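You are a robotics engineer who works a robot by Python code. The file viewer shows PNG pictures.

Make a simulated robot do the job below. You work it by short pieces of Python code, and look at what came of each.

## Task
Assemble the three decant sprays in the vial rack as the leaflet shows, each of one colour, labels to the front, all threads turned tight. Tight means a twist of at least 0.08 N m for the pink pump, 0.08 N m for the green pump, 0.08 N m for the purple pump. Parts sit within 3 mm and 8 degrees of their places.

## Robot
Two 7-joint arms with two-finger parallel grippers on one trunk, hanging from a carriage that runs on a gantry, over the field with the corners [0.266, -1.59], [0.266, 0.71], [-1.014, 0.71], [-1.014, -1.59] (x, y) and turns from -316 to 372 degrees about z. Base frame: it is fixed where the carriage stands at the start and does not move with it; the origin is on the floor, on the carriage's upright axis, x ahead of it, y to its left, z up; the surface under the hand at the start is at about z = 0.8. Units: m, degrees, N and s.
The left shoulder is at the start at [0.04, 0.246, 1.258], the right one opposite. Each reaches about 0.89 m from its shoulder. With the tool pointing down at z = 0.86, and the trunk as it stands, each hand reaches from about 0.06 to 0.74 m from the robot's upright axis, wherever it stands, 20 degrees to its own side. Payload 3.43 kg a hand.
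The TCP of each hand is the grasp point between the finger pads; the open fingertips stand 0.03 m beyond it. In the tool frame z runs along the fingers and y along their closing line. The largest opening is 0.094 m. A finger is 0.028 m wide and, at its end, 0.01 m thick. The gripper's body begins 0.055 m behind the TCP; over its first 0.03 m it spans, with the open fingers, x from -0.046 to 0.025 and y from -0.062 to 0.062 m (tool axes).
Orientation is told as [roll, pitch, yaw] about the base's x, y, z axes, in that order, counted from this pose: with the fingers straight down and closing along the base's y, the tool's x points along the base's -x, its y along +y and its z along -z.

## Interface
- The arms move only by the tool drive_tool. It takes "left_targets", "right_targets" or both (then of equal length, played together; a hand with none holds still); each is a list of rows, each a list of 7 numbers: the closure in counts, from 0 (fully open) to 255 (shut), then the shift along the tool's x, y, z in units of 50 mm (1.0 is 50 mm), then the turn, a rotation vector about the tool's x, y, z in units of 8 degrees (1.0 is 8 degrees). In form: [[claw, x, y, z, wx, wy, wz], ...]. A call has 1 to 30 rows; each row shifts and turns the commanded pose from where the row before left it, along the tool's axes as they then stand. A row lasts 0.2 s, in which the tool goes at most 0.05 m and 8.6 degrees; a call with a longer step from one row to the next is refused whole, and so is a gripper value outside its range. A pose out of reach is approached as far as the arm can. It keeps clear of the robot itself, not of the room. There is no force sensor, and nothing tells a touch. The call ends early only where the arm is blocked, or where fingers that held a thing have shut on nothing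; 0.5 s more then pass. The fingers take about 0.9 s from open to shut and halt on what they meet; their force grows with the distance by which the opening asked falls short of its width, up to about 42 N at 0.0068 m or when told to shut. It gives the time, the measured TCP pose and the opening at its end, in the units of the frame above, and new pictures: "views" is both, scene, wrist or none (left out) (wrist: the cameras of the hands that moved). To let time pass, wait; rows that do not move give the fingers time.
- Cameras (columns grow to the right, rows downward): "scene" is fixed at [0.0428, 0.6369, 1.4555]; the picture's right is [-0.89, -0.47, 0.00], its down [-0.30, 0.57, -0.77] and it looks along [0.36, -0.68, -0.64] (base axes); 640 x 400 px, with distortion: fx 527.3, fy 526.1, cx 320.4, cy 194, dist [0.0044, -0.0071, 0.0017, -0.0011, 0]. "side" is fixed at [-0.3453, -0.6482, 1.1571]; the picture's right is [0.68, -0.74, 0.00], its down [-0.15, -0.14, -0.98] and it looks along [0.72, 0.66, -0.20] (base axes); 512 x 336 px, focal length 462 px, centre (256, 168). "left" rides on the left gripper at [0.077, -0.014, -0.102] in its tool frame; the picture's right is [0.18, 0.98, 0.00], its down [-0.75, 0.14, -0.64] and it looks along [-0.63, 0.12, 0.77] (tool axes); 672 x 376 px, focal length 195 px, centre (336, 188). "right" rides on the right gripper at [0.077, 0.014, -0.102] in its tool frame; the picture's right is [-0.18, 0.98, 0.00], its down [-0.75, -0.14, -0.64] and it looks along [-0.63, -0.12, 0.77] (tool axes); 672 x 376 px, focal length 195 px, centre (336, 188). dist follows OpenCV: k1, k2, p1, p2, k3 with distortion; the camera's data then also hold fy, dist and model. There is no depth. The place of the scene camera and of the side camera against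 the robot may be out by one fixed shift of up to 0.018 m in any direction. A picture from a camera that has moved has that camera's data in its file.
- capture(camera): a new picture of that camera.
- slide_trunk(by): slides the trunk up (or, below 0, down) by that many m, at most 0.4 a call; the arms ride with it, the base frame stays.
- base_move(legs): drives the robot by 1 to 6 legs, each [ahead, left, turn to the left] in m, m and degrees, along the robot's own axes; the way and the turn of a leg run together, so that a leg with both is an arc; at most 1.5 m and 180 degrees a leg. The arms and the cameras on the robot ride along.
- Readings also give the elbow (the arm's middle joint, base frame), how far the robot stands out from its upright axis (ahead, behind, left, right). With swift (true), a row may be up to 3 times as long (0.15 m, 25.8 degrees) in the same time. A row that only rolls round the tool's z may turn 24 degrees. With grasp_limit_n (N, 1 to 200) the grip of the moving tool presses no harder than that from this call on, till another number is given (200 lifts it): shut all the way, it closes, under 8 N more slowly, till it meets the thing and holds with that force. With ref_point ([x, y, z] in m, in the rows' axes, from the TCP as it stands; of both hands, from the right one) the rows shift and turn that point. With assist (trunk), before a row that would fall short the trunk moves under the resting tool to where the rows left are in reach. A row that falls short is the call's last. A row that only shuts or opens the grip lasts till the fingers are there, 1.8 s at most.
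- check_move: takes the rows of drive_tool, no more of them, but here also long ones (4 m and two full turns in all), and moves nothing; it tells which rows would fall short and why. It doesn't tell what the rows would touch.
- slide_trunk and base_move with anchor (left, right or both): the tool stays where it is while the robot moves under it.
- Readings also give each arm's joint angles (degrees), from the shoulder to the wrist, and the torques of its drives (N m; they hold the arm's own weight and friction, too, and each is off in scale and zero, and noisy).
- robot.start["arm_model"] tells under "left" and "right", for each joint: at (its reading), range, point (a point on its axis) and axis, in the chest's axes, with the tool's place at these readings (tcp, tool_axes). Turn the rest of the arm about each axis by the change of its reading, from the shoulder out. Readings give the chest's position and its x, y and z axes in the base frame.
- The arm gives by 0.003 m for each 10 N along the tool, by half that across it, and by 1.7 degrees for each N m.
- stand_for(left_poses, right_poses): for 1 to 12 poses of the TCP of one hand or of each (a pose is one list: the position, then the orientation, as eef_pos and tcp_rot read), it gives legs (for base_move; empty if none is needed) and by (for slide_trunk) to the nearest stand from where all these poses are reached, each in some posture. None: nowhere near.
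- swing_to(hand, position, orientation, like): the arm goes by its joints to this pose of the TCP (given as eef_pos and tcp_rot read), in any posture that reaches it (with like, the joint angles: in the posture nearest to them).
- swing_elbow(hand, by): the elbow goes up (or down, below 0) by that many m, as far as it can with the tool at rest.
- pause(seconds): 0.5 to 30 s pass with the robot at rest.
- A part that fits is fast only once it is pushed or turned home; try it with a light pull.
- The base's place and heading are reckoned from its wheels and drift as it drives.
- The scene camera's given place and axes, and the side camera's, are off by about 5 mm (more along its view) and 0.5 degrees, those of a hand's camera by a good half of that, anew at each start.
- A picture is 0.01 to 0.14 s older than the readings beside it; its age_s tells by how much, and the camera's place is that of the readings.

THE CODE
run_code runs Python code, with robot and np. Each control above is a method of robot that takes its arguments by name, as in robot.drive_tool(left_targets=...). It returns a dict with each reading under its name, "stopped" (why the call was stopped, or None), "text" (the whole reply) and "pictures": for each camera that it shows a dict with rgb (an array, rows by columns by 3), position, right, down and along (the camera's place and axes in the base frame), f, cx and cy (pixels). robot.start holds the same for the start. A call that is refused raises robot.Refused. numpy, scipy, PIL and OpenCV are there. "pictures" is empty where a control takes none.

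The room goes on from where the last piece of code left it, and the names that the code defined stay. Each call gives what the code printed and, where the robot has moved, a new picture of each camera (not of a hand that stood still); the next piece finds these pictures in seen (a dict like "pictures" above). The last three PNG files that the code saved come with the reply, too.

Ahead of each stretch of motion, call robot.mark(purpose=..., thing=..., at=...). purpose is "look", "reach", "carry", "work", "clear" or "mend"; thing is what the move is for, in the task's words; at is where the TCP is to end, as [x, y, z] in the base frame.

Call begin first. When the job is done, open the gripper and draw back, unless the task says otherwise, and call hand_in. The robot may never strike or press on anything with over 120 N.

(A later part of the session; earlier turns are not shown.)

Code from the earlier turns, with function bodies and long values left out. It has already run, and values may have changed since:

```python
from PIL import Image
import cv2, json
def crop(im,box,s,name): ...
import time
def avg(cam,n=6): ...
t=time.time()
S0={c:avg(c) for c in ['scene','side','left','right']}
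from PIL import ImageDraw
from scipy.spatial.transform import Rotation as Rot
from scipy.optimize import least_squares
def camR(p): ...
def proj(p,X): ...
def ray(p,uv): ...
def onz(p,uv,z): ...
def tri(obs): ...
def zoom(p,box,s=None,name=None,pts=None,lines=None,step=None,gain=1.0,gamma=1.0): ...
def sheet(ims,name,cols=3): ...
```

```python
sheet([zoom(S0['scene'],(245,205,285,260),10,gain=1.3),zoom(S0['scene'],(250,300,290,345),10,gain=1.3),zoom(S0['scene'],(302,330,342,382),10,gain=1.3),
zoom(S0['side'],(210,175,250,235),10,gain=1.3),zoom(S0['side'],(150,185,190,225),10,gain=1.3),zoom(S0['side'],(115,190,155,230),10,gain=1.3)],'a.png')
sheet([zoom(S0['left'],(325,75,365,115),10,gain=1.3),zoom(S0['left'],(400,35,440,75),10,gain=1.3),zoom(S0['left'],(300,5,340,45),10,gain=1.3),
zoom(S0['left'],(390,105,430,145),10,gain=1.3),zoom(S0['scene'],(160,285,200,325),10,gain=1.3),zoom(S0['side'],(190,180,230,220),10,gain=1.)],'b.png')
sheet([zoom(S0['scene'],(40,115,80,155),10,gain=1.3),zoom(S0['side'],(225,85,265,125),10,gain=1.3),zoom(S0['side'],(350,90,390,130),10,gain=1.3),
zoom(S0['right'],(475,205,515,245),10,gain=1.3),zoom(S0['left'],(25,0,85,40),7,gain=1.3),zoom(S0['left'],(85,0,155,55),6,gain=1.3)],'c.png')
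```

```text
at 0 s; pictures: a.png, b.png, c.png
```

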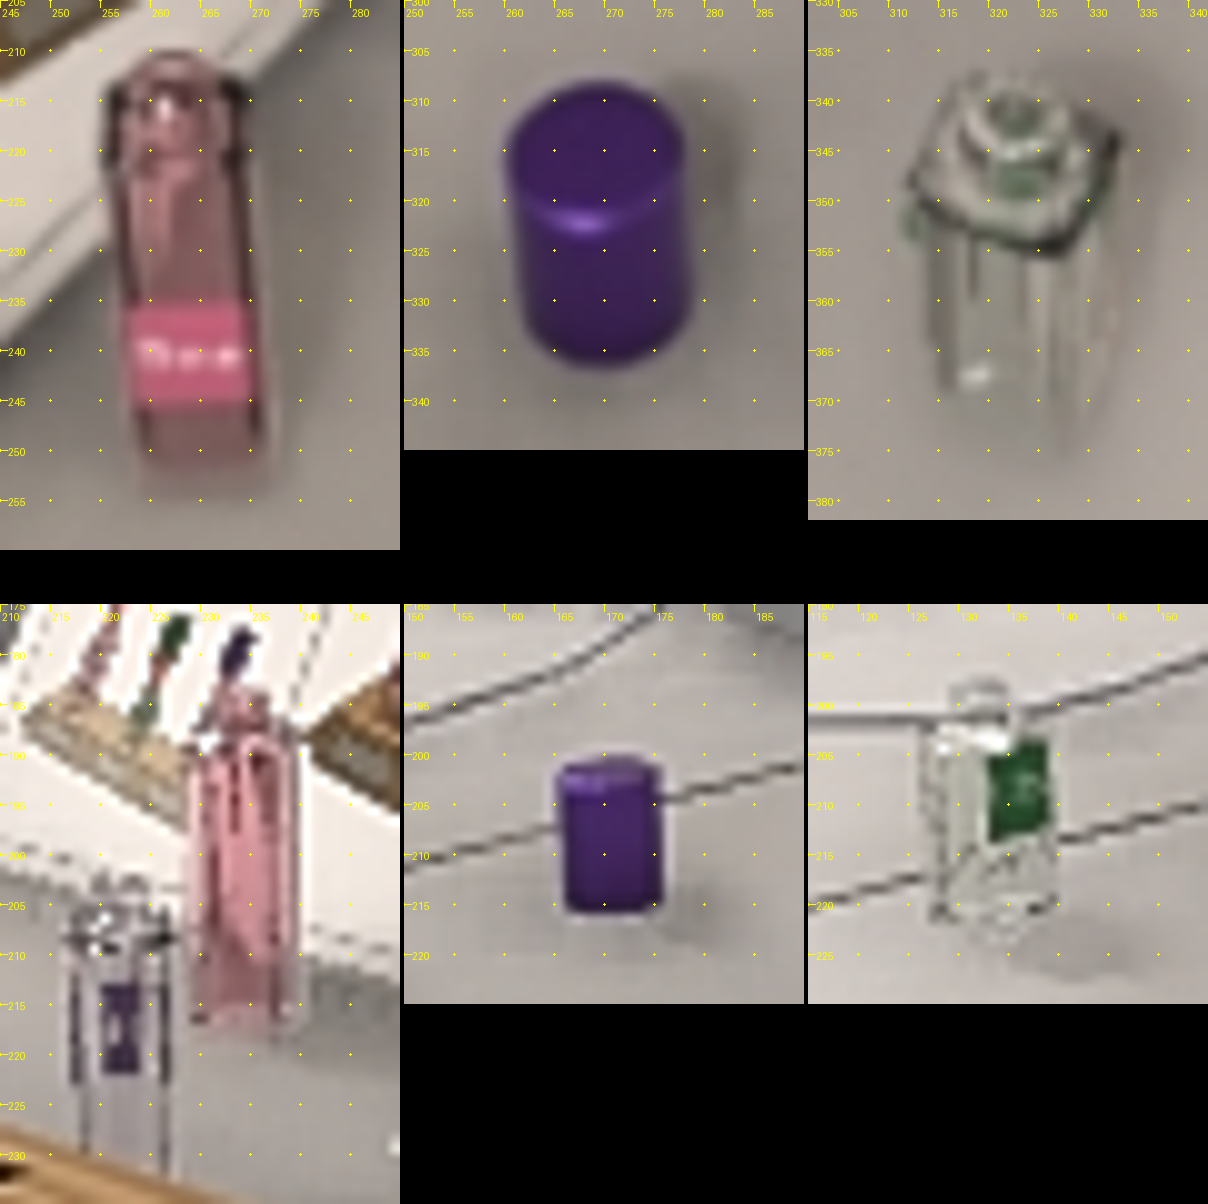

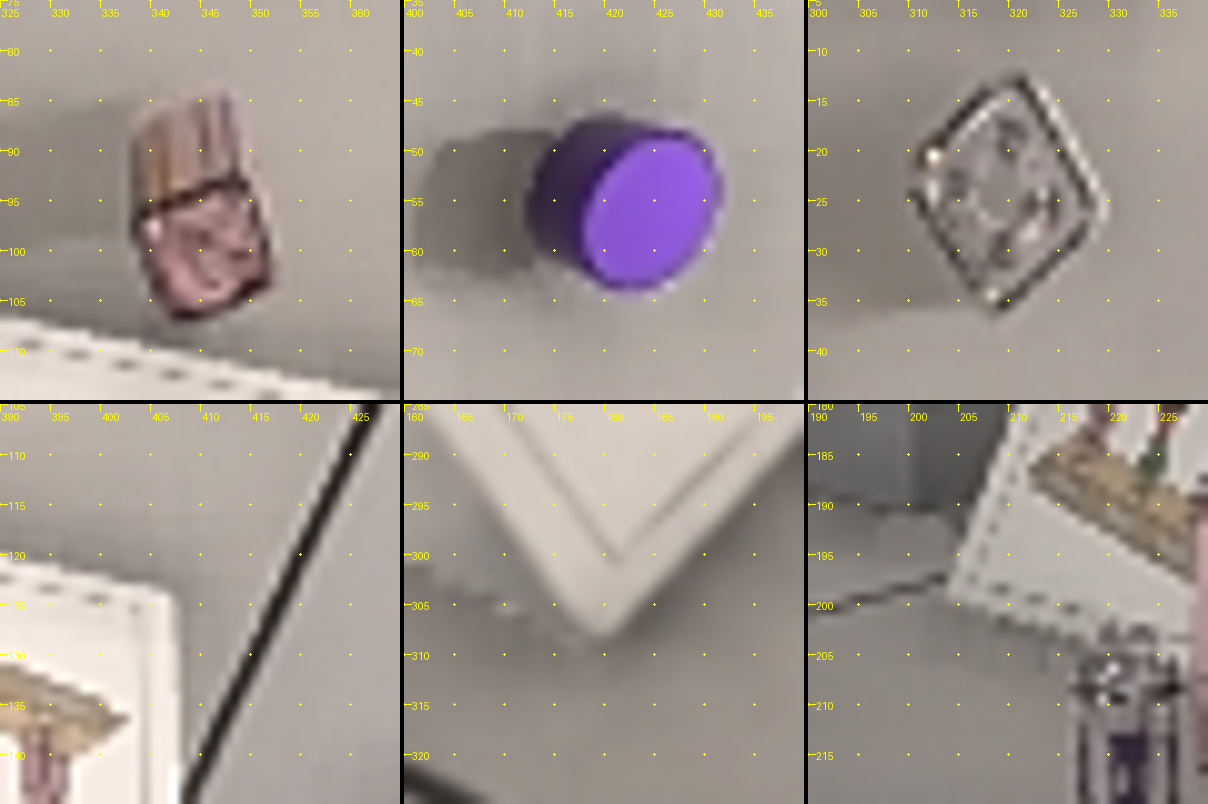

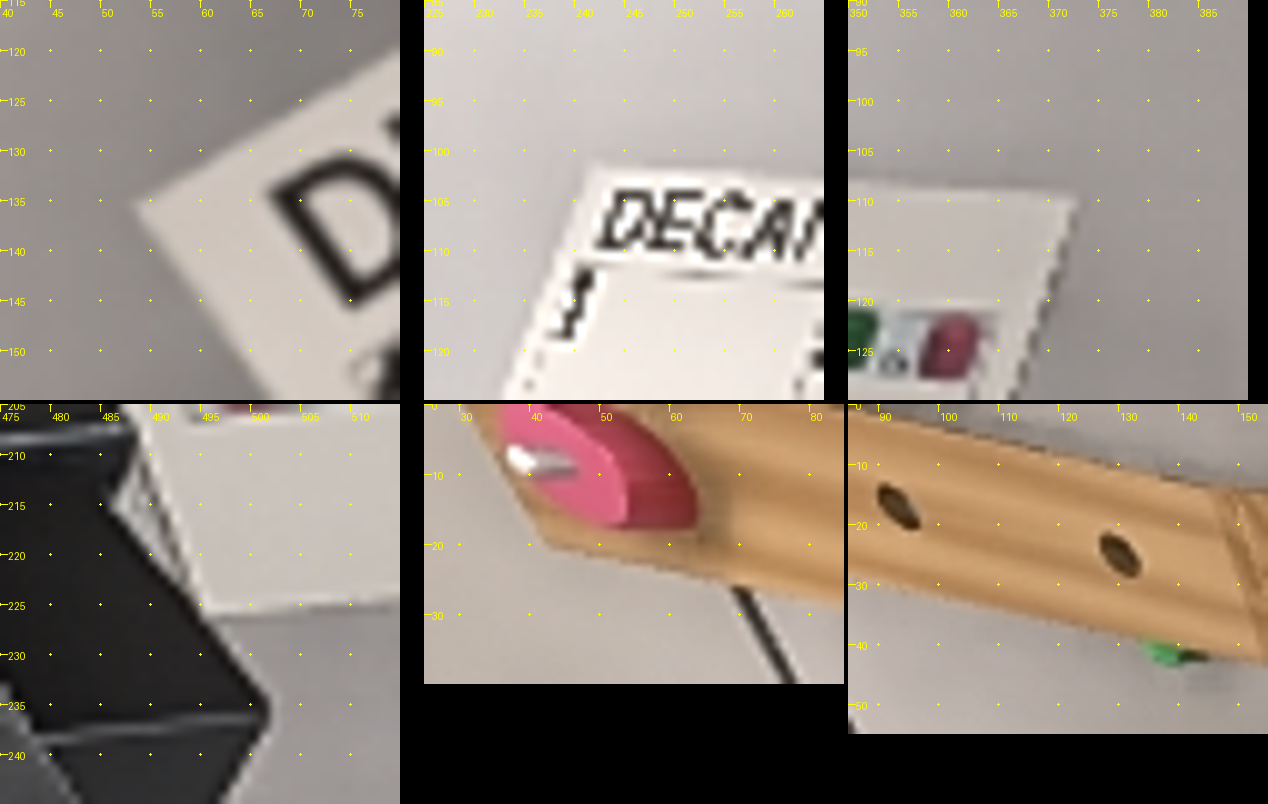

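```python
VIEWS={'sc':('scene',S0['scene']),'sd':('side',S0['side']),'L0':('left',S0['left']),'R0':('right',S0['right'])}
OBS={
'hole1':{'sc':(376.3,119.7),'sd':(349.6,221.3),'L0':(130.2,25.2),'R0':(407.3,48.6)},
'hole2':{'sc':(385.9,108.4),'sd':(374.4,227.5),'L0':(93.4,17.2),'R0':(375.6,55.5)},
'pinkstem':{'sc':(395.4,89.5),'sd':(401.8,222.4),'L0':(38.6,7.8),'R0':(345.9,64.3)},
'screwR':{'sd':(421.0,282.3),'R0':(323.4,61.4)},
'screwL':{'sc':(366.4,160.2),'sd':(329.5,253.5),'L0':(186.3,29.6)},
'pinkcap':{'sc':(333.2,152.6),'sd':(326.8,227.8),'L0':(211.0,70.5),'R0':(443.8,70.2)},
'greencap':{'sc':(332.6,128.0),'L0':(173.2,85.3),'R0':(399.5,101.0)},
'purplecap':{'sc':(269.0,315.2),'sd':(170.3,201.5),'L0':(424.8,56.0)},
'ptip':{'sc':(325.7,219.4),'sd':(249.2,229.2),'L0':(298.0,47.4),'R0':(543.7,3.7)},
'pcollar':{'sc':(338.2,198.7),'sd':(271.7,235.0),'L0':(264.4,43.2),'R0':(503.0,16.5)},
'gtip':{'sc':(413.3,235.5),'sd':(207.6,252.5)},
'gcollar':{'sc':(434.4,225.1),'sd':(213.0,262.2)},
'pinkhead':{'sc':(406.5,164.5),'sd':(316.2,270.0)},
'purplehead':{'sc':(358.9,208.3),'L0':(265.0,13.7),'sd':(257.6,242.5)},
'leafBR':{'sc':(317.0,162.6),'L0':(226.3,85.6),'R0':(441.5,84.4)},
'leafBL':{'sc':(179.5,309.0),'L0':(407.3,124.2),'sd':(203.5,199.0)},
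'leafTL':{'sc':(53.0,135.5),'sd':(241.5,101.4)},
'leafTR':{'sd':(372.8,109.7),'R0':(495.5,226.3)},
'rackP':{'sc':(382.4,238.6),'sd':(204.8,231.7)},
'rackG':{'sc':(399.0,211.9),'sd':(230.4,240.8)},
'rackV':{'sc':(413.7,187.9),'sd':(259.6,250.9)},
'rackFL':{'sc':(390.8,258.3),'sd':(183.0,232.0)},
'rackBL':{'sc':(358.2,247.0),'sd':(203.5,224.7)},
'rackFR':{'sc':(434.2,182.2),'sd':(263.5,261.0)},
'rackBR':{'sc':(406.3,173.3),'sd':(284.0,251.6)},
'rackFLb':{'sc':(389.5,270.0),'sd':(183.6,244.5)},
'standFR':{'sc':(407.0,94.2),'sd':(413.0,241.3),'R0':(326.6,53.0)},
'standBR':{'sd':(421.6,235.4),'R0':(330.8,77.8),'L0':(42.3,20.2)},
'standFL':{'sc':(380.3,128.6),'sd':(331.3,221.2),'R0':(426.3,30.0)},
'standBL':{'sc':(362.5,124.0),'sd':(342.0,216.6),'R0':(424.2,57.8)},
}
CORR={c:np.zeros(6) for c in ['scene','side','left','right']}
def fix(cam,p,c=None):
    c=CORR[cam] if c is None else c
    q=dict(p); R=camR(p); R2=Rot.from_rotvec(c[3:]).as_matrix()@R
    q['position']=p['position']+R.T@c[:3]; q['right'],q['down'],q['along']=R2; return q
def BA(verbose=True):
    global PT
    names=[n for n in OBS if len(OBS[n])>1]; cams=list(CORR)
    X0=[tri([(fix(*VIEWS[v]),uv) for v,uv in OBS[n].items()])[0] for n in names]
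    def res(x,det=False):
        C={c:x[6*i:6*i+6] for i,c in enumerate(cams)}; X=x[24:].reshape(-1,3)
        V={v:fix(c,p,C[c]) for v,(c,p) in VIEWS.items()}
        r=[];D={}
        for n,Xi in zip(names,X):
            for v,uv in OBS[n].items():
                e=proj(V[v],Xi)[0]-uv; r+=list(e/0.35); D.setdefault(n,{})[v]=np.round(e,1).tolist()
        for c in cams:
            sp,sr=(0.012,0.5) if c in('scene','side') else (0.002,0.25)
            r+=list(C[c][:3]/sp)+list(np.degrees(C[c][3:])/sr)
        return D if det else np.array(r)
    s=least_squares(res,np.r_[np.concatenate([CORR[c] for c in cams]),np.ravel(X0)],loss='soft_l1',x_scale=0.003)
    for i,c in enumerate(cams): CORR[c]=s.x[6*i:6*i+6]; print(c,CORR[c][:3]*1000,np.degrees(CORR[c][3:]))
    PT=dict(zip(names,s.x[24:].reshape(-1,3))); D=res(s.x,True)
    if verbose:
        for n in names: print(n,PT[n],D[n])
BA()
for v in VIEWS: print(v,fix(*VIEWS[v])['position']-VIEWS[v][1]['position'])
```

```text
scene [ 3.1684  6.5372 15.4044] [-0.117  -0.2719  0.3085]
side [ 5.5873  9.4639 -7.4217] [0.1154 0.0823 0.169 ]
left [-0.0398  0.0426  1.6816] [ 0.123   0.0012 -0.0232]
right [ 0.1109  0.3046 -2.6499] [-0.169  -0.3268 -0.1374]
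hole1 [ 0.3653 -0.2345  0.879 ] {'sc': [-0.0, -0.1], 'sd': [0.1, 0.1], 'L0': [0.1, -0.1], 'R0': [0.1, 0.0]}
hole2 [ 0.3654 -0.2848  0.879 ] {'sc': [-0.2, 0.0], 'sd': [0.0, 0.1], 'L0': [-0.1, -0.1], 'R0': [0.1, 0.0]}
pinkstem [ 0.3654 -0.3347  0.8999] {'sc': [0.1, -0.3], 'sd': [0.0, 0.1], 'L0': [0.0, 0.2], 'R0': [0.0, -0.2]}
screwR [ 0.3657 -0.3754  0.8044] {'sd': [0.0, -0.0], 'R0': [0.0, -0.0]}
screwL [ 0.3642 -0.1942  0.8049] {'sc': [-0.0, -0.4], 'sd': [0.0, 0.1], 'L0': [0.2, -0.1]}
pinkcap [ 0.4187 -0.1502  0.8322] {'sc': [0.1, -0.0], 'sd': [0.2, 0.3], 'L0': [-0.0, 0.1], 'R0': [0.5, 0.0]}
greencap [ 0.4609 -0.2324  0.8309] {'sc': [0.3, 0.2], 'L0': [-0.0, 0.0], 'R0': [0.1, 0.3]}
purplecap [0.3201 0.2488 0.8315] {'sc': [0.1, 0.1], 'sd': [0.0, -0.0], 'L0': [0.0, 0.1]}
ptip [0.353  0.0102 0.8083] {'sc': [-0.1, 0.1], 'sd': [-0.3, -0.1], 'L0': [-0.4, -0.0], 'R0': [-0.0, 0.0]}
pcollar [ 0.3582 -0.052   0.8086] {'sc': [0.3, -0.1], 'sd': [0.1, 0.1], 'L0': [0.2, 0.0], 'R0': [0.1, 0.1]}
gtip [ 0.2014 -0.0248  0.8084] {'sc': [0.0, 0.0], 'sd': [0.0, -0.0]}
gcollar [ 0.1775 -0.0669  0.8086] {'sc': [0.0, 0.1], 'sd': [0.1, -0.1]}
pinkhead [ 0.2859 -0.2187  0.8044] {'sc': [0.0, 0.0], 'sd': [0.0, -0.0]}
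purplehead [ 0.3152 -0.0506  0.8036] {'sc': [0.2, -0.0], 'L0': [0.0, 0.1], 'sd': [0.0, -0.0]}
leafBR [ 0.4503 -0.139   0.8035] {'sc': [-0.3, 0.0], 'L0': [-0.2, 0.2], 'R0': [-0.0, -0.7]}
leafBL [0.4578 0.2836 0.8026] {'sc': [-0.2, -0.1], 'L0': [0.0, -0.3], 'sd': [-0.0, 0.1]}
leafTL [0.6089 0.2831 1.0643] {'sc': [0.0, 0.1], 'sd': [0.1, -0.2]}
leafTR [ 0.6004 -0.1404  1.0648] {'sd': [-0.2, -0.1], 'R0': [-0.1, 0.0]}
rackP [0.2393 0.0264 0.8279] {'sc': [-0.0, -0.0], 'sd': [-0.0, 0.0]}
rackG [ 0.2391 -0.0489  0.828 ] {'sc': [0.0, 0.0], 'sd': [0.0, -0.0]}
rackV [ 0.2395 -0.1249  0.828 ] {'sc': [-0.0, -0.0], 'sd': [-0.0, 0.0]}
rackFL [0.2105 0.0605 0.8266] {'sc': [0.0, 0.1], 'sd': [0.1, -0.1]}
rackBL [0.2668 0.0625 0.8274] {'sc': [-0.1, -0.1], 'sd': [-0.1, 0.1]}
rackFR [ 0.2114 -0.1598  0.8275] {'sc': [0.0, 0.0], 'sd': [0.0, -0.0]}
rackBR [ 0.2671 -0.1599  0.8283] {'sc': [0.0, 0.0], 'sd': [0.0, -0.0]}
rackFLb [0.2103 0.0603 0.7993] {'sc': [-0.0, -0.1], 'sd': [-0.1, 0.1]}
standFR [ 0.3476 -0.3632  0.8788] {'sc': [0.0, 0.1], 'sd': [-0.5, -0.0], 'R0': [-0.4, 0.2]}
standBR [ 0.3835 -0.3629  0.8791] {'sd': [0.0, 0.0], 'R0': [0.1, 0.1], 'L0': [0.0, -0.1]}
standFL [ 0.3465 -0.2073  0.8782] {'sc': [-0.7, 0.2], 'sd': [0.2, -0.3], 'R0': [-0.1, -0.4]}
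standBL [ 0.3831 -0.2067  0.8783] {'sc': [0.0, 0.2], 'sd': [-0.0, -0.2], 'R0': [-0.1, 0.0]}
sc [ 0.0008 -0.0082 -0.0149]
sd [-0.003  -0.0103 -0.0078]
L0 [ 0.0011  0.0002 -0.0013]
R0 [-0.0014  0.0004  0.0022]
at 0 s; pictures: none, as the robot has not moved
```

```python
def V(v): return fix(*VIEWS[v])
sc,sd,L0,R0=V('sc'),V('sd'),V('L0'),V('R0')
for n,c in {'P':[(378.5,231.3),(392.3,236.3),(386.6,246),(372.7,240.8)],'G':[(395,205.7),(408.2,209.9),(403,218.3),(389.8,213.7)],'V':[(409.9,182.2),(422.2,186.1),(417.8,193.6),(405.1,189.5)]}.items():
    Q=np.array([onz(sc,u,0.828) for u in c]); print(n,Q.mean(0),np.linalg.norm(Q-np.roll(Q,1,0),axis=1))
print('pink neck',tri([(sc,(262.3,212.8)),(sd,(234,184)),(L0,(345.5,100.5))]))
print('purple neck',tri([(sc,(337.5,214.8)),(sd,(222,203)),(L0,(319.7,24.3))]))
print('green neck',tri([(sc,(322.8,341.5)),(sd,(132.2,198.3))]))
Q=np.array([onz(L0,u,0.868) for u in [(338,95.8),(349.8,92.3),(352.7,103.7),(341.7,107.7)]]);print(Q,Q.mean(0));d=Q-np.roll(Q,1,0);print(np.linalg.norm(d,axis=1),np.degrees(np.arctan2(d[:,1],d[:,0])))
Q=np.array([onz(L0,u,0.855) for u in [(321,11.5),(330.3,25.8),(318.7,37),(309.5,22)]]);print(Q,Q.mean(0));d=Q-np.roll(Q,1,0);print(np.linalg.norm(d,axis=1),np.degrees(np.arctan2(d[:,1],d[:,0])))
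Q=np.array([onz(sc,u,0.843) for u in [(333.7,343),(327.5,356.3),(311.5,350.5),(317.5,337.3)]]);print(Q,Q.mean(0));d=Q-np.roll(Q,1,0);print(np.linalg.norm(d,axis=1),np.degrees(np.arctan2(d[:,1],d[:,0])))
print('green head',tri([(sd,(381.7,259.2)),(R0,(370,70.5)),(L0,(136.5,39.5))]))
def circ(c,r,ax=(0,0,1),n=40):
    ax=np.array(ax,float);ax/=np.linalg.norm(ax);e=np.cross(ax,[0.3,0.5,0.81]);e/=np.linalg.norm(e);f=np.cross(ax,e)
    t=np.linspace(0,2*np.pi,n+1);return np.array(c)+r*(np.outer(np.cos(t),e)+np.outer(np.sin(t),f))
def hull(p,X):
    u=proj(p,X).astype(np.float32);h=cv2.convexHull(u)[:,0];return np.r_[h,h[:1]]
def cyl(p,c0,r,h,ax=(0,0,1)):
    ax=np.array(ax,float);ax/=np.linalg.norm(ax)
    return hull(p,np.r_[circ(c0,r,ax),circ(np.array(c0)+h*ax,r,ax)])
def around(p,X,half,s,**k):
    u=proj(p,X)[0]; u=np.round(u); return zoom(p,(u[0]-half,u[1]-half,u[0]+half,u[1]+half),s,**k)
ims=[]
for c0,r,h in [((0.3654,-0.3347,0.879),0.009,0.014),((0.3201,0.2488,0.7995),0.012,0.032),((0.2859,-0.2187,0.7995),0.006,0.011)]:
    for p in (sc,sd,R0 if c0[1]<0 else L0):
        ims.append(around(p,np.array(c0)+[0,0,h/2],18,10,lines=[cyl(p,c0,r,h)],gain=1.3))
sheet(ims,'a.png')
```

```text
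P [0.239  0.0264 0.828 ] [0.0254 0.0249 0.0255 0.0248]
G [ 0.2392 -0.049   0.828 ] [0.0243 0.0247 0.025  0.0246]
V [ 0.2395 -0.125   0.828 ] [0.0248 0.0243 0.0248 0.0247]
pink neck (array([0.4117, 0.1154, 0.8822]), [array([0.7, 0. ]), array([0.1, 0.1]), array([0.4, 0.5])])
purple neck (array([0.311 , 0.051 , 0.8691]), [array([0.1, 0.3]), array([-0. , -0.1]), array([-0.2,  0.2])])
green neck (array([0.2249, 0.2671, 0.8558]), [array([0.2, 0.3]), array([ 0.2, -0.1])])
[[0.409  0.0998 0.868 ]
 [0.3987 0.1208 0.868 ]
 [0.418  0.1312 0.868 ]
 [0.4295 0.1114 0.868 ]] [0.4138 0.1158 0.868 ]
[0.0235 0.0233 0.0219 0.0229] [-150.6211  116.1405   28.4222  -59.8293]
[[0.2951 0.0504 0.855 ]
 [0.3095 0.0677 0.855 ]
 [0.3274 0.0509 0.855 ]
 [0.3111 0.0338 0.855 ]] [0.3108 0.0507 0.855 ]
[0.0231 0.0225 0.0246 0.0237] [ 133.8627   50.2474  -43.1732 -133.6742]
[[0.2156 0.2542 0.843 ]
 [0.2136 0.2759 0.843 ]
 [0.236  0.278  0.843 ]
 [0.2387 0.2564 0.843 ]] [0.226  0.2661 0.843 ]
[0.0232 0.0218 0.0225 0.0218] [-174.563    95.0621    5.3464  -83.0834]
green head (array([ 0.3967, -0.287 ,  0.8106]), [array([ 0.1, -0.2]), array([-0.1, -0.2]), array([0.3, 0.2])])
at 0 s; pictures: a.png
```

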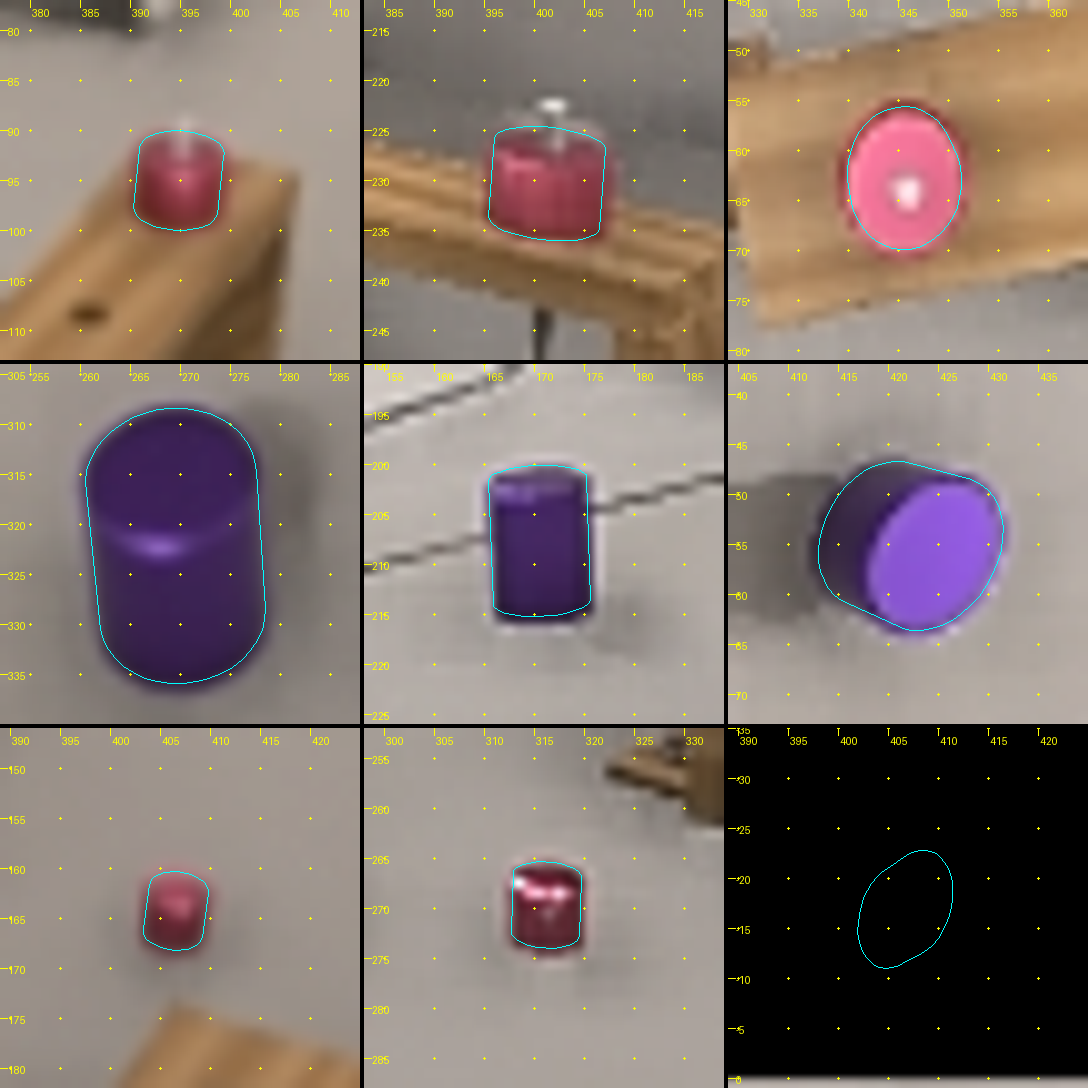

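```python
AM=robot.start['arm_model']
R_DOWN=np.diag([-1.,1,-1])
def Rof(rpy): return Rot.from_euler('xyz',rpy,degrees=True).as_matrix()@R_DOWN
def rpyof(R): return Rot.from_matrix(R@R_DOWN.T).as_euler('xyz',degrees=True)
def Ryaw(y): return Rof([0,0,y])
def rot(ax,deg): ax=np.array(ax,float); return Rot.from_rotvec(ax/np.linalg.norm(ax)*np.radians(deg)).as_matrix()
def FK(h,q,chest=(0.0002,0.0004,1.2576),full=False):
    m=AM[h];R=np.eye(3);t=np.zeros(3);pts=[];axs=[]
    for i in range(7):
        a=np.array(m['axis'][i]);p=np.array(m['point'][i]);pts.append(R@p+t+chest);axs.append(R@a)
        Ri=rot(a,q[i]-m['at'][i]); t=t+R@(p-Ri@p); R=R@Ri
    P=R@np.array(m['tcp'])+t+chest; RR=R@np.array(m['tool_axes']).T
    return (P,RR,np.array(pts),np.array(axs)) if full else (P,RR)
def IK(h,P,R,q0,chest=(0.0002,0.0004,1.2576),w=1e-5):
    lo,hi=np.array(AM[h]['range']).T; q0=np.clip(q0,lo+.6,hi-.6)
    def f(q):
        p,r=FK(h,q,chest); return np.r_[p-P,0.2*Rot.from_matrix(r@R.T).as_rotvec(),w*(q-q0)]
    s=least_squares(f,q0,bounds=(lo,hi),x_scale=30); e=f(s.x); return s.x,np.linalg.norm(e[:6])
ST=dict(robot.start)
qL=np.array(ST['left_joint angles']);qR=np.array(ST['right_joint angles'])
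np.set_printoptions(precision=4,suppress=True,linewidth=170)
for n,P_ in [('pinkv',(0.412,0.115,0.885)),('greenv',(0.225,0.267,0.86)),('purplev',(0.311,0.051,0.87)),('rackP',(0.239,0.026,0.89)),('rackG',(0.239,-0.049,0.87)),('rackV',(0.239,-0.125,0.88))]:
    for h,q0,y in (('left',qL+[0,0,0,0,0,0,150],150),('right',qR-[0,0,0,0,0,0,150],150)):
        q,e=IK(h,np.array(P_),Ryaw(y),q0); s=1 if h=='left' else -1
        print(n,h,q.round(0),round(e,4),'yaw range',np.sort(y+s*(np.array([-172,172])-q[6])).round(0),FK(h,q,full=True)[2][3].round(3))
# trunk underside
for uv in [(100,108),(185,95),(0,98),(188,50)]:
    d=ray(sd,uv); 
    for t in (0.55,0.65,0.75,0.85): print(uv,(sd['position']+t*d).round(3),end=' ')
    print()
```

```text
pinkv left [ 112.   13. -141.  112.  -41.    5.  -28.] 0.0 yaw range [  6. 350.] [0.359 0.302 1.363]
pinkv right [-66. 147.  51. 127. -27.  -2.  27.] 0.2105 yaw range [  5. 349.] [ 0.32 -0.41  1.36]
greenv left [ 105.   52. -147.  143.  -52.  -28.  -44.] 0.0 yaw range [ 22. 366.] [0.26  0.505 1.288]
greenv right [-66. 147.  53. 142. -20.  -5.  37.] 0.3362 yaw range [ 15. 359.] [ 0.32  -0.409  1.362]
purplev left [ 109.    2. -135.  122.  -43.   -4.  -10.] 0.0 yaw range [-12. 332.] [0.368 0.235 1.347]
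purplev right [-66. 147.  46. 136. -29.  -6.  30.] 0.1669 yaw range [  8. 352.] [ 0.32  -0.411  1.358]
rackP left [ 111.   -6. -129.  130.  -45.   -7.    6.] 0.0 yaw range [-28. 316.] [0.359 0.186 1.36 ]
rackP right [-66. 147.  47. 143. -32.  -9.  36.] 0.1454 yaw range [ 14. 358.] [ 0.32  -0.411  1.359]
rackG left [ 108.  -17. -126.  118.  -45.   -2.    8.] 0.0 yaw range [-30. 314.] [0.346 0.122 1.339]
rackG right [-66. 147.  39. 143. -32. -12.  32.] 0.1065 yaw range [ 10. 354.] [ 0.319 -0.414  1.356]
rackV left [ 103.  -23. -119.  105.  -55.    3.    6.] 0.0 yaw range [-28. 316.] [0.337 0.089 1.309]
rackV right [-66. 147.  36. 144. -38. -15.  32.] 0.0565 yaw range [ 10. 354.] [ 0.319 -0.415  1.354]
(100, 108) [-0.085 -0.177  1.108] (100, 108) [-0.037 -0.09   1.101] (100, 108) [ 0.01  -0.002  1.094] (100, 108) [0.058 0.085 1.086] 
(185, 95) [-0.006 -0.229  1.122] (185, 95) [ 0.057 -0.151  1.117] (185, 95) [ 0.119 -0.073  1.112] (185, 95) [0.181 0.005 1.107] 
(0, 98) [-0.174 -0.138  1.122] (0, 98) [-0.143 -0.043  1.116] (0, 98) [-0.111  0.052  1.111] (0, 98) [-0.079  0.147  1.106] 
(188, 50) [-0.002 -0.232  1.173] (188, 50) [ 0.061 -0.155  1.177] (188, 50) [ 0.124 -0.077  1.181] (188, 50) [0.187 0.001 1.186]
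at 0 s; pictures: none, as the robot has not moved
```

```python
def jac(h,q,chest):
    P,R,pts,axs=FK(h,q,chest,True); return P,R,np.r_[np.cross(axs,P-pts).T,axs.T]
def IKm(h,P,R,q0,chest,it=120,free7=False):
    lo,hi=np.array(AM[h]['range']).T.copy()
    if free7: lo[6]=-999;hi[6]=999
    q=np.array(q0,float);mid=(lo+hi)/2
    for k in range(it):
        p,r,J=jac(h,q,chest); e=np.r_[P-p,Rot.from_matrix(R@r.T).as_rotvec()]
        Ji=J.T@np.linalg.inv(J@J.T+1e-4*np.eye(6))
        g=np.exp(-np.clip(q-lo,-20,None)/12)-np.exp(-np.clip(hi-q,-20,None)/12)
        n=np.linalg.svd(J)[2][-1]
        dq=np.degrees(Ji@e)+np.clip(20*(n@g),-3,3)*n*(k<it-5)
        q+=dq*min(1,10/np.abs(dq).max()) if np.abs(dq).max()>0 else 0
    p,r=FK(h,q,chest); return q,np.linalg.norm(P-p),np.minimum(q-lo,hi-q).min()
def tiltpose(G,az,tilt,camtop,d=0.022):
    # wrist leans toward azimuth az by tilt; G = grasp point d beyond the TCP
    w=np.array([np.cos(np.radians(az)),np.sin(np.radians(az)),0]);t=np.radians(tilt)
    z=-w*np.sin(t)-np.array([0,0,1])*np.cos(t); x=-w*np.cos(t)+np.array([0,0,1])*np.sin(t)
    if not camtop: x=-x
    return np.array(G)-d*z,np.c_[x,np.cross(z,x),z]
KP={'pinkv':((0.412,0.115,0.885),Ryaw(28)),'greenv':((0.225,0.267,0.86),Ryaw(95)),'rackP':((0.239,0.026,0.89),Ryaw(90)),'rackPhi':((0.239,0.026,1.0),Ryaw(90)),'rackV':((0.239,-0.125,0.88),Ryaw(180)),
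'pinkpump':((0.365,-0.335,0.91),Ryaw(180)),'pinkpumphi':((0.365,-0.335,1.0),Ryaw(180)),'ghead':((0.397,-0.287,0.832),Ryaw(180)),'gcap':((0.46,-0.232,0.84),Ryaw(180)),
'pp30':tiltpose((0.358,-0.052,0.809),-85,30,True),'pp45':tiltpose((0.358,-0.052,0.809),-85,45,True),
'gp30':tiltpose((0.1775,-0.067,0.809),-120,30,True),'gp45':tiltpose((0.1775,-0.067,0.809),-120,45,True),
'ins135_45':tiltpose((0.239,-0.125,0.9),135,45,False),'ins135_60':tiltpose((0.239,-0.125,0.9),135,60,False),'ins180_45':tiltpose((0.239,-0.125,0.9),180,45,False),'ins45_45':tiltpose((0.239,-0.125,0.9),45,45,False),'ins235_45':tiltpose((0.239,-0.125,0.9),235,45,False)}
t=time.time()
for h,q0,ch in [('left',[105,10,-130,115,-45,0,0],(-0.15,-0.25,1.2576)),('left',[105,10,-130,115,-45,0,0],(-0.15,-0.35,1.2576)),('right',[105,10,130,115,45,0,0],(0,0,1.2576))]:
    print(h,ch)
    for n,(P_,R_) in KP.items():
        q,e,m=IKm(h,np.array(P_),R_,q0,np.array(ch),60,True); print('  ',n,q.round(0),round(e,4),round(m),FK(h,q,ch,True)[2][3].round(2))
print(time.time()-t)
```

```text
left (-0.15, -0.25, 1.2576)
   pinkv [  96.   41. -122.   74.  -64.   12. -208.] 0.0 20 [0.16 0.2  1.27]
   greenv [  91.   81. -115.   99.  -66.   -4. -158.] 0.0 18 [-0.03  0.33  1.25]
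   rackP [  99.   53. -122.  119.  -66.   -7. -117.] 0.0 18 [0.11 0.25 1.28]
   rackPhi [ 121.   53. -127.  126.  -71.    8. -112.] 0.0 13 [0.09 0.25 1.36]
   rackV [  98.   26. -122.  115.  -61.   -5.   -5.] 0.0 23 [0.21 0.12 1.29]
   pinkpump [  96.  -13. -120.   61.  -65.   20.  -13.] 0.0 10 [ 0.21 -0.11  1.28]
   pinkpumphi [ 110.  -12. -121.   68.  -63.   31.   -7.] 0.0 11 [ 0.2  -0.1   1.35]
   ghead [  84.  -10. -119.   49.  -64.   14.  -26.] 0.0 13 [ 0.22 -0.09  1.21]
   gcap [  84.  -13. -131.   32.  -61.   29.  -35.] 0.0 10 [ 0.21 -0.1   1.2 ]
   pp30 [  90.    1. -135.   69.  -77.    7.   74.] 0.0 7 [ 0.23 -0.02  1.24]
   pp45 [  82.  -13. -143.   49.  -88.   11.   67.] 0.0 -4 [ 0.21 -0.1   1.19]
   gp30 [  95.   -2. -139.  119.  -75.  -19.   92.] 0.0 8 [ 0.23 -0.03  1.26]
   gp45 [  90.  -18. -144.  112.  -84.  -11.  103.] 0.0 0 [ 0.21 -0.12  1.23]
   ins135_45 [ 62.  68. -99. 136. -17. -34.  77.] 0.0 8 [0.03 0.3  1.18]
   ins135_60 [  48.   71. -100.  134.   13.  -23.   53.] 0.0 10 [-0.01  0.31  1.16]
   ins180_45 [ 106.   -8. -142.  135.  -79.  -53. -119.] 0.0 5 [ 0.22 -0.07  1.33]
   ins45_45 [  91.   39. -116.   95.  -54.   43.   14.] 0.0 30 [0.17 0.19 1.25]
   ins235_45 [ 109.  -21. -136.  112.  -80.   -0.  -90.] 0.0 2 [ 0.19 -0.14  1.34]
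left (-0.15, -0.35, 1.2576)
   pinkv [  95.   46. -123.   64.  -64.   16. -222.] 0.0 20 [0.14 0.12 1.26]
   greenv [  91.   82. -116.   82.  -65.    4. -174.] 0.0 19 [-0.03  0.23  1.25]
   rackP [  98.   68. -120.  114.  -69.   -6. -136.] 0.0 15 [0.04 0.2  1.26]
   rackPhi [ 124.   69. -130.  121.  -78.    7. -131.] 0.0 6 [0.02 0.2  1.32]
   rackV [  97.   44. -122.  118.  -64.   -8.  -19.] 0.0 20 [0.15 0.11 1.27]
   pinkpump [ 100.    3. -121.   79.  -62.   15.  -13.] 0.0 22 [ 0.23 -0.11  1.3 ]
   pinkpumphi [ 112.    4. -122.   85.  -61.   25.   -9.] 0.0 23 [ 0.21 -0.11  1.37]
   ghead [  87.    6. -119.   67.  -62.    9.  -27.] 0.0 22 [ 0.23 -0.09  1.23]
   gcap [  86.    5. -121.   50.  -63.   17.  -41.] 0.0 21 [ 0.23 -0.1   1.22]
   pp30 [  91.   15. -134.   76.  -76.   -1.   67.] 0.0 8 [ 0.22 -0.04  1.24]
   pp45 [  86.    2. -141.   63.  -84.    2.   69.] 0.0 0 [ 0.23 -0.11  1.21]
   gp30 [  93.   20. -141.  125.  -77.  -33.   81.] 0.0 6 [ 0.22 -0.01  1.25]
   gp45 [  90.   -3. -150.  120.  -84.  -26.  102.] 0.0 -3 [ 0.23 -0.14  1.23]
   ins135_45 [  64.   85. -101.  134.  -15.  -17.   69.] 0.0 10 [-0.06  0.23  1.23]
   ins135_60 [  50.   86. -101.  130.   10.   -6.   55.] 0.0 14 [-0.07  0.23  1.22]
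   ins180_45 [  99.   55. -144.  142.  -16.  -71. -227.] 0.0 2 [0.1  0.16 1.27]
   ins45_45 [  95.   47. -123.   92.  -61.   47.   -0.] 0.0 23 [0.14 0.13 1.26]
   ins235_45 [ 109.   -8. -143.  124.  -79.  -12.  -89.] 0.0 4 [ 0.21 -0.17  1.34]
right (0, 0, 1.2576)
   pinkv [119. -70. 153.  81.  56.  14. 232.] 0.0 -47 [0.17 0.07 1.3 ]
   greenv [113. -52. 230.  75. -34.  27. 131.] 0.0 -83 [0.22 0.04 1.31]
   rackP [134. -32. 222. 125. -12.   3. 140.] 0.0 -75 [ 0.25 -0.05  1.43]
   rackPhi [163. -28. 228. 132.   5.  16. 145.] 0.0 -81 [ 0.14 -0.07  1.53]
   rackV [132. -33. 196. 140.   8. -15.  33.] 0.0 -49 [ 0.27 -0.06  1.42]
   pinkpump [118. -21. 143. 125.  42.   1.  -2.] 0.0 2 [ 0.34 -0.14  1.39]
   pinkpumphi [135. -21. 143. 131.  40.  13.  -6.] 0.0 2 [ 0.29 -0.14  1.47]
   ghead [106. -26. 147. 113.  39.  -3.  12.] 0.0 -3 [ 0.35 -0.11  1.32]
   gcap [108. -30. 149. 103.  39.   6.  23.] 0.0 -7 [ 0.34 -0.09  1.32]
   pp30 [106. -35. 158. 111.  59. -15. -75.] 0.0 -12 [ 0.32 -0.06  1.31]
   pp45 [ 95. -26. 151. 105.  77. -15. -86.] 0.0 -4 [ 0.35 -0.11  1.26]
   gp30 [ 92. -34. 172. 140.  60. -66. -76.] 0.0 -25 [ 0.32 -0.06  1.24]
   gp45 [  68.    0.  174.  135.   98.  -48. -145.] 0.0 -27 [ 0.34 -0.25  1.1 ]
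   ins135_45 [  20. -116.   91.  136.  -14.   11.  -49.] 0.0 -93 [-0.    0.07  1.37]
   ins135_60 [  19. -109.  100.  128.  -33.   25.  -47.] 0.0 -86 [0.01 0.08 1.33]
   ins180_45 [-19.  21. 281. 149. 103. -30. -44.] 0.0 -134 [-0.06 -0.34  0.94]
   ins45_45 [122. -72. 156. 110.  67.  41.  18.] 0.0 -49 [0.15 0.07 1.29]
   ins235_45 [ 91.  11. 163. 151.  90. -35.  43.] 0.0 -16 [ 0.37 -0.32  1.24]
0.833200216293335
at 0 s; pictures: none, as the robot has not moved
```

```python
KP['ins270_45']=tiltpose((0.239,-0.125,0.9),270,45,False);KP['insG270_45']=tiltpose((0.239,-0.049,0.89),270,45,False);KP['insG315_45']=tiltpose((0.239,-0.049,0.89),315,45,False);KP['insG0_45']=tiltpose((0.239,-0.049,0.89),0,45,False)
for h,q0,ch in [('right',[105,10,-130,115,-45,0,0],(0,0,1.2576)),('right',[105,10,-130,115,-45,0,0],(-0.1,0,1.2576)),('right',[-50,135,30,120,-40,0,0],(-0.15,0.15,1.2576)),('right',[105,10,-130,115,-45,0,0],(0,0,1.4))]:
    print(h,ch)
    for n,(P_,R_) in KP.items():
        q,e,m=IKm(h,np.array(P_),R_,q0,np.array(ch),60,True); print('  ',n,q.round(0),round(e,4),round(m),FK(h,q,ch,True)[2][3].round(2))
def pose6(P,R): return [float(x) for x in np.r_[P,rpyof(R)]]
print(robot.stand_for(right_poses=[pose6(*KP[n]) for n in ['rackP','rackV','pinkpump','ghead','gcap','pp45','gp45','ins270_45']])['text'])
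```

```text
right (0, 0, 1.2576)
   pinkv [  94.  -13. -116.   79.  -64.    9.  155.] 0.0 10 [ 0.36 -0.14  1.27]
   greenv [  71.  -39. -103.   61.  -82.  -12.   95.] 0.0 -16 [ 0.27 -0.01  1.17]
   rackP [  99.   -6. -117.  122.  -62.   -7.  124.] 0.0 17 [ 0.37 -0.18  1.29]
   rackPhi [ 120.   -3. -109.  130.  -56.   11.  131.] 0.0 14 [ 0.34 -0.2   1.42]
   rackV [  96.   22. -125.  139.  -63.  -20.   21.] 0.0 5 [ 0.36 -0.35  1.28]
   pinkpump [ 103.   66. -122.  123.  -70.   -7.  -36.] 0.0 14 [ 0.2  -0.55  1.28]
   pinkpumphi [ 124.   66. -129.  129.  -76.    6.  -31.] 0.0 8 [ 0.18 -0.55  1.33]
   ghead [  87.   53. -117.  111.  -63.  -12.  -35.] 0.0 21 [ 0.26 -0.5   1.23]
   gcap [  90.   39. -119.  100.  -62.   -4.  -31.] 0.0 22 [ 0.32 -0.44  1.24]
   pp30 [  73.   42. -107.  113.  -41.   -8. -123.] 0.0 31 [ 0.3  -0.45  1.17]
   pp45 [  66.   49. -106.  110.  -28.    4. -135.] 0.0 34 [ 0.26 -0.48  1.15]
   gp30 [  37.   56. -109.  141.    1.  -58. -135.] 0.0 3 [ 0.16 -0.51  1.08]
   gp45 [  26.   61. -112.  138.   27.  -35. -161.] 0.0 6 [ 0.11 -0.53  1.08]
   ins135_45 [ 102.  -35. -128.  133.  -89.   -0.  -61.] 0.0 -12 [ 0.3  -0.03  1.29]
   ins135_60 [  94.  -47. -137.  123.  -97.    8.  -59.] 0.0 -24 [0.26 0.02 1.25]
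   ins180_45 [  91.  -55. -150.  149. -101.  -30.  -50.] 0.0 -32 [0.22 0.04 1.23]
   ins45_45 [ 105.   -6. -132.  110.  -68.   41.  -34.] 0.0 15 [ 0.37 -0.19  1.32]
   ins235_45 [  39.   81. -101.  151.    4.  -34.   43.] 0.0 -7 [ 0.09 -0.58  1.19]
   ins270_45 [  62.   78. -100.  142.  -32.   -4.   46.] 0.0 2 [ 0.13 -0.57  1.21]
   insG270_45 [  60.   62. -100.  140.  -31.  -16.   53.] 0.0 4 [ 0.2  -0.53  1.16]
   insG315_45 [  79.   43. -108.  122.  -49.   19.   32.] 0.0 22 [ 0.3  -0.45  1.2 ]
   insG0_45 [  94.   12. -122.  106.  -58.   41.    1.] 0.0 25 [ 0.38 -0.29  1.27]
right (-0.1, 0, 1.2576)
   pinkv [  91.  -19. -120.   51.  -66.   19.  136.] 0.0 4 [ 0.25 -0.11  1.25]
   greenv [  74.  -40. -104.   42.  -79.   -5.   77.] 0.0 -17 [ 0.17 -0.01  1.19]
   rackP [  99.    0. -118.  109.  -60.    0.  106.] 0.0 23 [ 0.28 -0.22  1.3 ]
   rackPhi [ 118.    2. -115.  116.  -57.   15.  113.] 0.0 25 [ 0.25 -0.23  1.41]
   rackV [  98.   27. -122.  124.  -62.   -9.    3.] 0.0 20 [ 0.25 -0.37  1.28]
   pinkpump [ 102.   53. -122.  103.  -67.    2.  -42.] 0.0 17 [ 0.16 -0.5   1.29]
   pinkpumphi [ 119.   53. -128.  108.  -71.   12.  -39.] 0.0 13 [ 0.15 -0.5   1.35]
   ghead [  89.   42. -118.   90.  -61.   -1.  -42.] 0.0 23 [ 0.21 -0.45  1.24]
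   gcap [  89.   28. -119.   74.  -61.    7.  -42.] 0.0 23 [ 0.25 -0.38  1.24]
   pp30 [  78.   34. -108.   95.  -41.    6. -127.] 0.0 39 [ 0.23 -0.41  1.18]
   pp45 [  72.   40. -107.   92.  -30.   17. -134.] 0.0 40 [ 0.2  -0.44  1.16]
   gp30 [  56.   51. -105.  133.  -30.  -45. -102.] 0.0 11 [ 0.13 -0.49  1.12]
   gp45 [  44.   60. -107.  132.    4.  -33. -135.] 0.0 12 [ 0.07 -0.52  1.11]
   ins135_45 [ 109.  -25. -134.  124.  -82.   -6.  -82.] 0.0 -2 [ 0.23 -0.08  1.33]
   ins135_60 [ 100.  -36. -140.  115.  -94.   -2.  -76.] 0.0 -13 [ 0.2  -0.03  1.28]
   ins180_45 [ 105.  -27. -146.  141.  -88.  -48.  -89.] 0.0 -4 [ 0.23 -0.08  1.31]
   ins45_45 [ 105.  -11. -140.   89.  -75.   49.  -55.] 0.0 7 [ 0.26 -0.16  1.32]
   ins235_45 [  59.   73. -100.  140.  -17.  -28.   67.] 0.0 4 [ 0.05 -0.56  1.19]
   ins270_45 [  71.   68. -100.  127.  -36.    6.   51.] 0.0 17 [ 0.08 -0.55  1.2 ]
   insG270_45 [  69.   56. -100.  125.  -33.   -3.   57.] 0.0 19 [ 0.14 -0.51  1.18]
   insG315_45 [  85.   35. -111.  104.  -49.   32.   26.] 0.0 35 [ 0.23 -0.42  1.22]
   insG0_45 [  97.    4. -130.   84.  -62.   55.  -15.] 0.0 17 [ 0.28 -0.24  1.28]
right (-0.15, 0.15, 1.2576)
   pinkv [-81. 181.  48.  68. -53.  23. 136.] 0.0 -34 [ 0.23 -0.07  1.29]
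   greenv [-80. 198.  54.  86. -51.  12. 100.] 0.0 -51 [0.2  0.03 1.29]
   rackP [-74. 158.  50. 116. -53.  -1.  89.] 0.0 -11 [ 0.21 -0.2   1.33]
   rackPhi [-62. 153.  58. 123. -62.  12.  92.] 0.0 -6 [ 0.17 -0.23  1.39]
   rackV [-63. 141.  29. 120. -43.  -1. -21.] 0.0 3 [ 0.15 -0.3   1.36]
   pinkpump [-61. 137.  17.  83. -39.  26. -52.] 0.0 5 [ 0.13 -0.32  1.35]
   pinkpumphi [-50. 134.  20.  86. -53.  29. -57.] 0.0 13 [ 0.09 -0.33  1.39]
   ghead [-75. 148.  17.  74. -27.  27. -41.] 0.0 -9 [ 0.18 -0.27  1.3 ]
   gcap [-81. 158.  20.  61. -29.  35. -37.] 0.0 -15 [ 0.21 -0.22  1.28]
   pp30 [ -78.  150.   23.   87.   -2.   29. -117.] 0.0 -12 [ 0.19 -0.25  1.29]
   pp45 [ -84.  149.   18.   79.   22.   39. -110.] 0.0 -18 [ 0.19 -0.26  1.26]
   gp30 [ -71.  133.    8.  129.    8.  -18. -105.] 0.0 -5 [ 0.12 -0.34  1.31]
   gp45 [ -78.  127.    2.  124.   30.   -8. -119.] 0.0 -12 [ 0.1  -0.36  1.27]
   ins135_45 [-79. 169.  41. 131. -93. -33. -96.] 0.0 -22 [ 0.22 -0.14  1.3 ]
   ins135_60 [-83. 192.  28. 126. -96. -25. -75.] 0.0 -45 [ 0.22 -0.01  1.27]
   ins180_45 [-65. 129.   5. 142.  24. -62. 108.] 0.0 1 [ 0.1  -0.36  1.32]
   ins45_45 [-79. 171.  39.  87. -87.  33. -76.] 0.0 -24 [ 0.23 -0.13  1.3 ]
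   ins235_45 [-30.  78.   5. 126. -36.  -0.  56.] 0.0 18 [-0.12 -0.43  1.18]
   ins270_45 [-53. 120.   8. 112.  -6.  34.  49.] 0.0 13 [ 0.05 -0.39  1.34]
   insG270_45 [-61. 130.  13. 116.   3.  23.  58.] 0.0 5 [ 0.1  -0.35  1.34]
   insG315_45 [-70. 146.  25.  97. -19.  54.  24.] 0.0 -4 [ 0.17 -0.27  1.33]
   insG0_45 [-78. 168.  36.  80. -67.  60. -37.] 0.0 -21 [ 0.22 -0.15  1.3 ]
right (0, 0, 1.4)
   pinkv [  67.  -14. -108.   55.  -67.  -11.  133.] 0.0 9 [ 0.33 -0.13  1.27]
   greenv [ 19. -28. -66.  49. -40. -80.  13.] 0.0 -5 [ 0.14 -0.06  1.13]
   rackP [  70.   -1. -120.  102.  -65.  -25.  103.] 0.0 19 [ 0.35 -0.21  1.27]
   rackPhi [  92.   -5. -119.  118.  -63.  -11.  120.] 0.0 18 [ 0.38 -0.19  1.4 ]
   rackV [  66.   28. -119.  117.  -62.  -37.   -5.] 0.0 22 [ 0.32 -0.38  1.26]
   pinkpump [  72.   61. -110.  107.  -57.  -18.  -48.] 0.0 27 [ 0.22 -0.53  1.33]
   pinkpumphi [  90.   65. -117.  118.  -66.  -12.  -39.] 0.0 18 [ 0.21 -0.54  1.39]
   ghead [  62.   46. -108.   90.  -52.  -19.  -50.] 0.0 32 [ 0.26 -0.47  1.27]
   gcap [  67.   33. -110.   79.  -54.  -12.  -45.] 0.0 30 [ 0.31 -0.41  1.27]
   pp30 [  56.   34. -107.   91.  -31.   -6. -140.] 0.0 40 [ 0.28 -0.41  1.22]
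   pp45 [  52.   37. -108.   86.  -19.   11. -146.] 0.0 39 [ 0.26 -0.43  1.21]
   gp30 [  29.   46. -112.  116.   13.  -42. -143.] 0.0 28 [ 0.15 -0.47  1.17]
   gp45 [  25.   48. -116.  110.   30.  -22. -152.] 0.0 31 [ 0.13 -0.48  1.17]
   ins135_45 [  72.  -32. -150.  107.  -93.  -18.  -69.] 0.0 -9 [ 0.3  -0.05  1.29]
   ins135_60 [  59.  -39. -159.   92. -104.  -13.  -68.] 0.0 -20 [ 0.25 -0.03  1.24]
   ins180_45 [  61.  -37. -171.  118. -108.  -50.  -65.] 0.0 -24 [ 0.26 -0.04  1.24]
   ins45_45 [  80.   -8. -137.   87.  -75.   27.  -45.] 0.0 9 [ 0.36 -0.18  1.32]
   ins235_45 [  25.   66. -101.  127.   17.  -24.   32.] 0.0 17 [ 0.1  -0.54  1.25]
   ins270_45 [  42.   66. -100.  120.  -19.   -3.   28.] 0.0 24 [ 0.15 -0.54  1.27]
   insG270_45 [  41.   54. -100.  118.  -18.  -12.   33.] 0.0 26 [ 0.18 -0.5   1.23]
   insG315_45 [  61.   36. -108.  101.  -47.   14.   14.] 0.0 37 [ 0.29 -0.42  1.25]
   insG0_45 [  75.    6. -125.   83.  -62.   33.  -14.] 0.0 22 [ 0.36 -0.26  1.29]
legs: []
by: 0.0
at 0 s; pictures: scene, side
```

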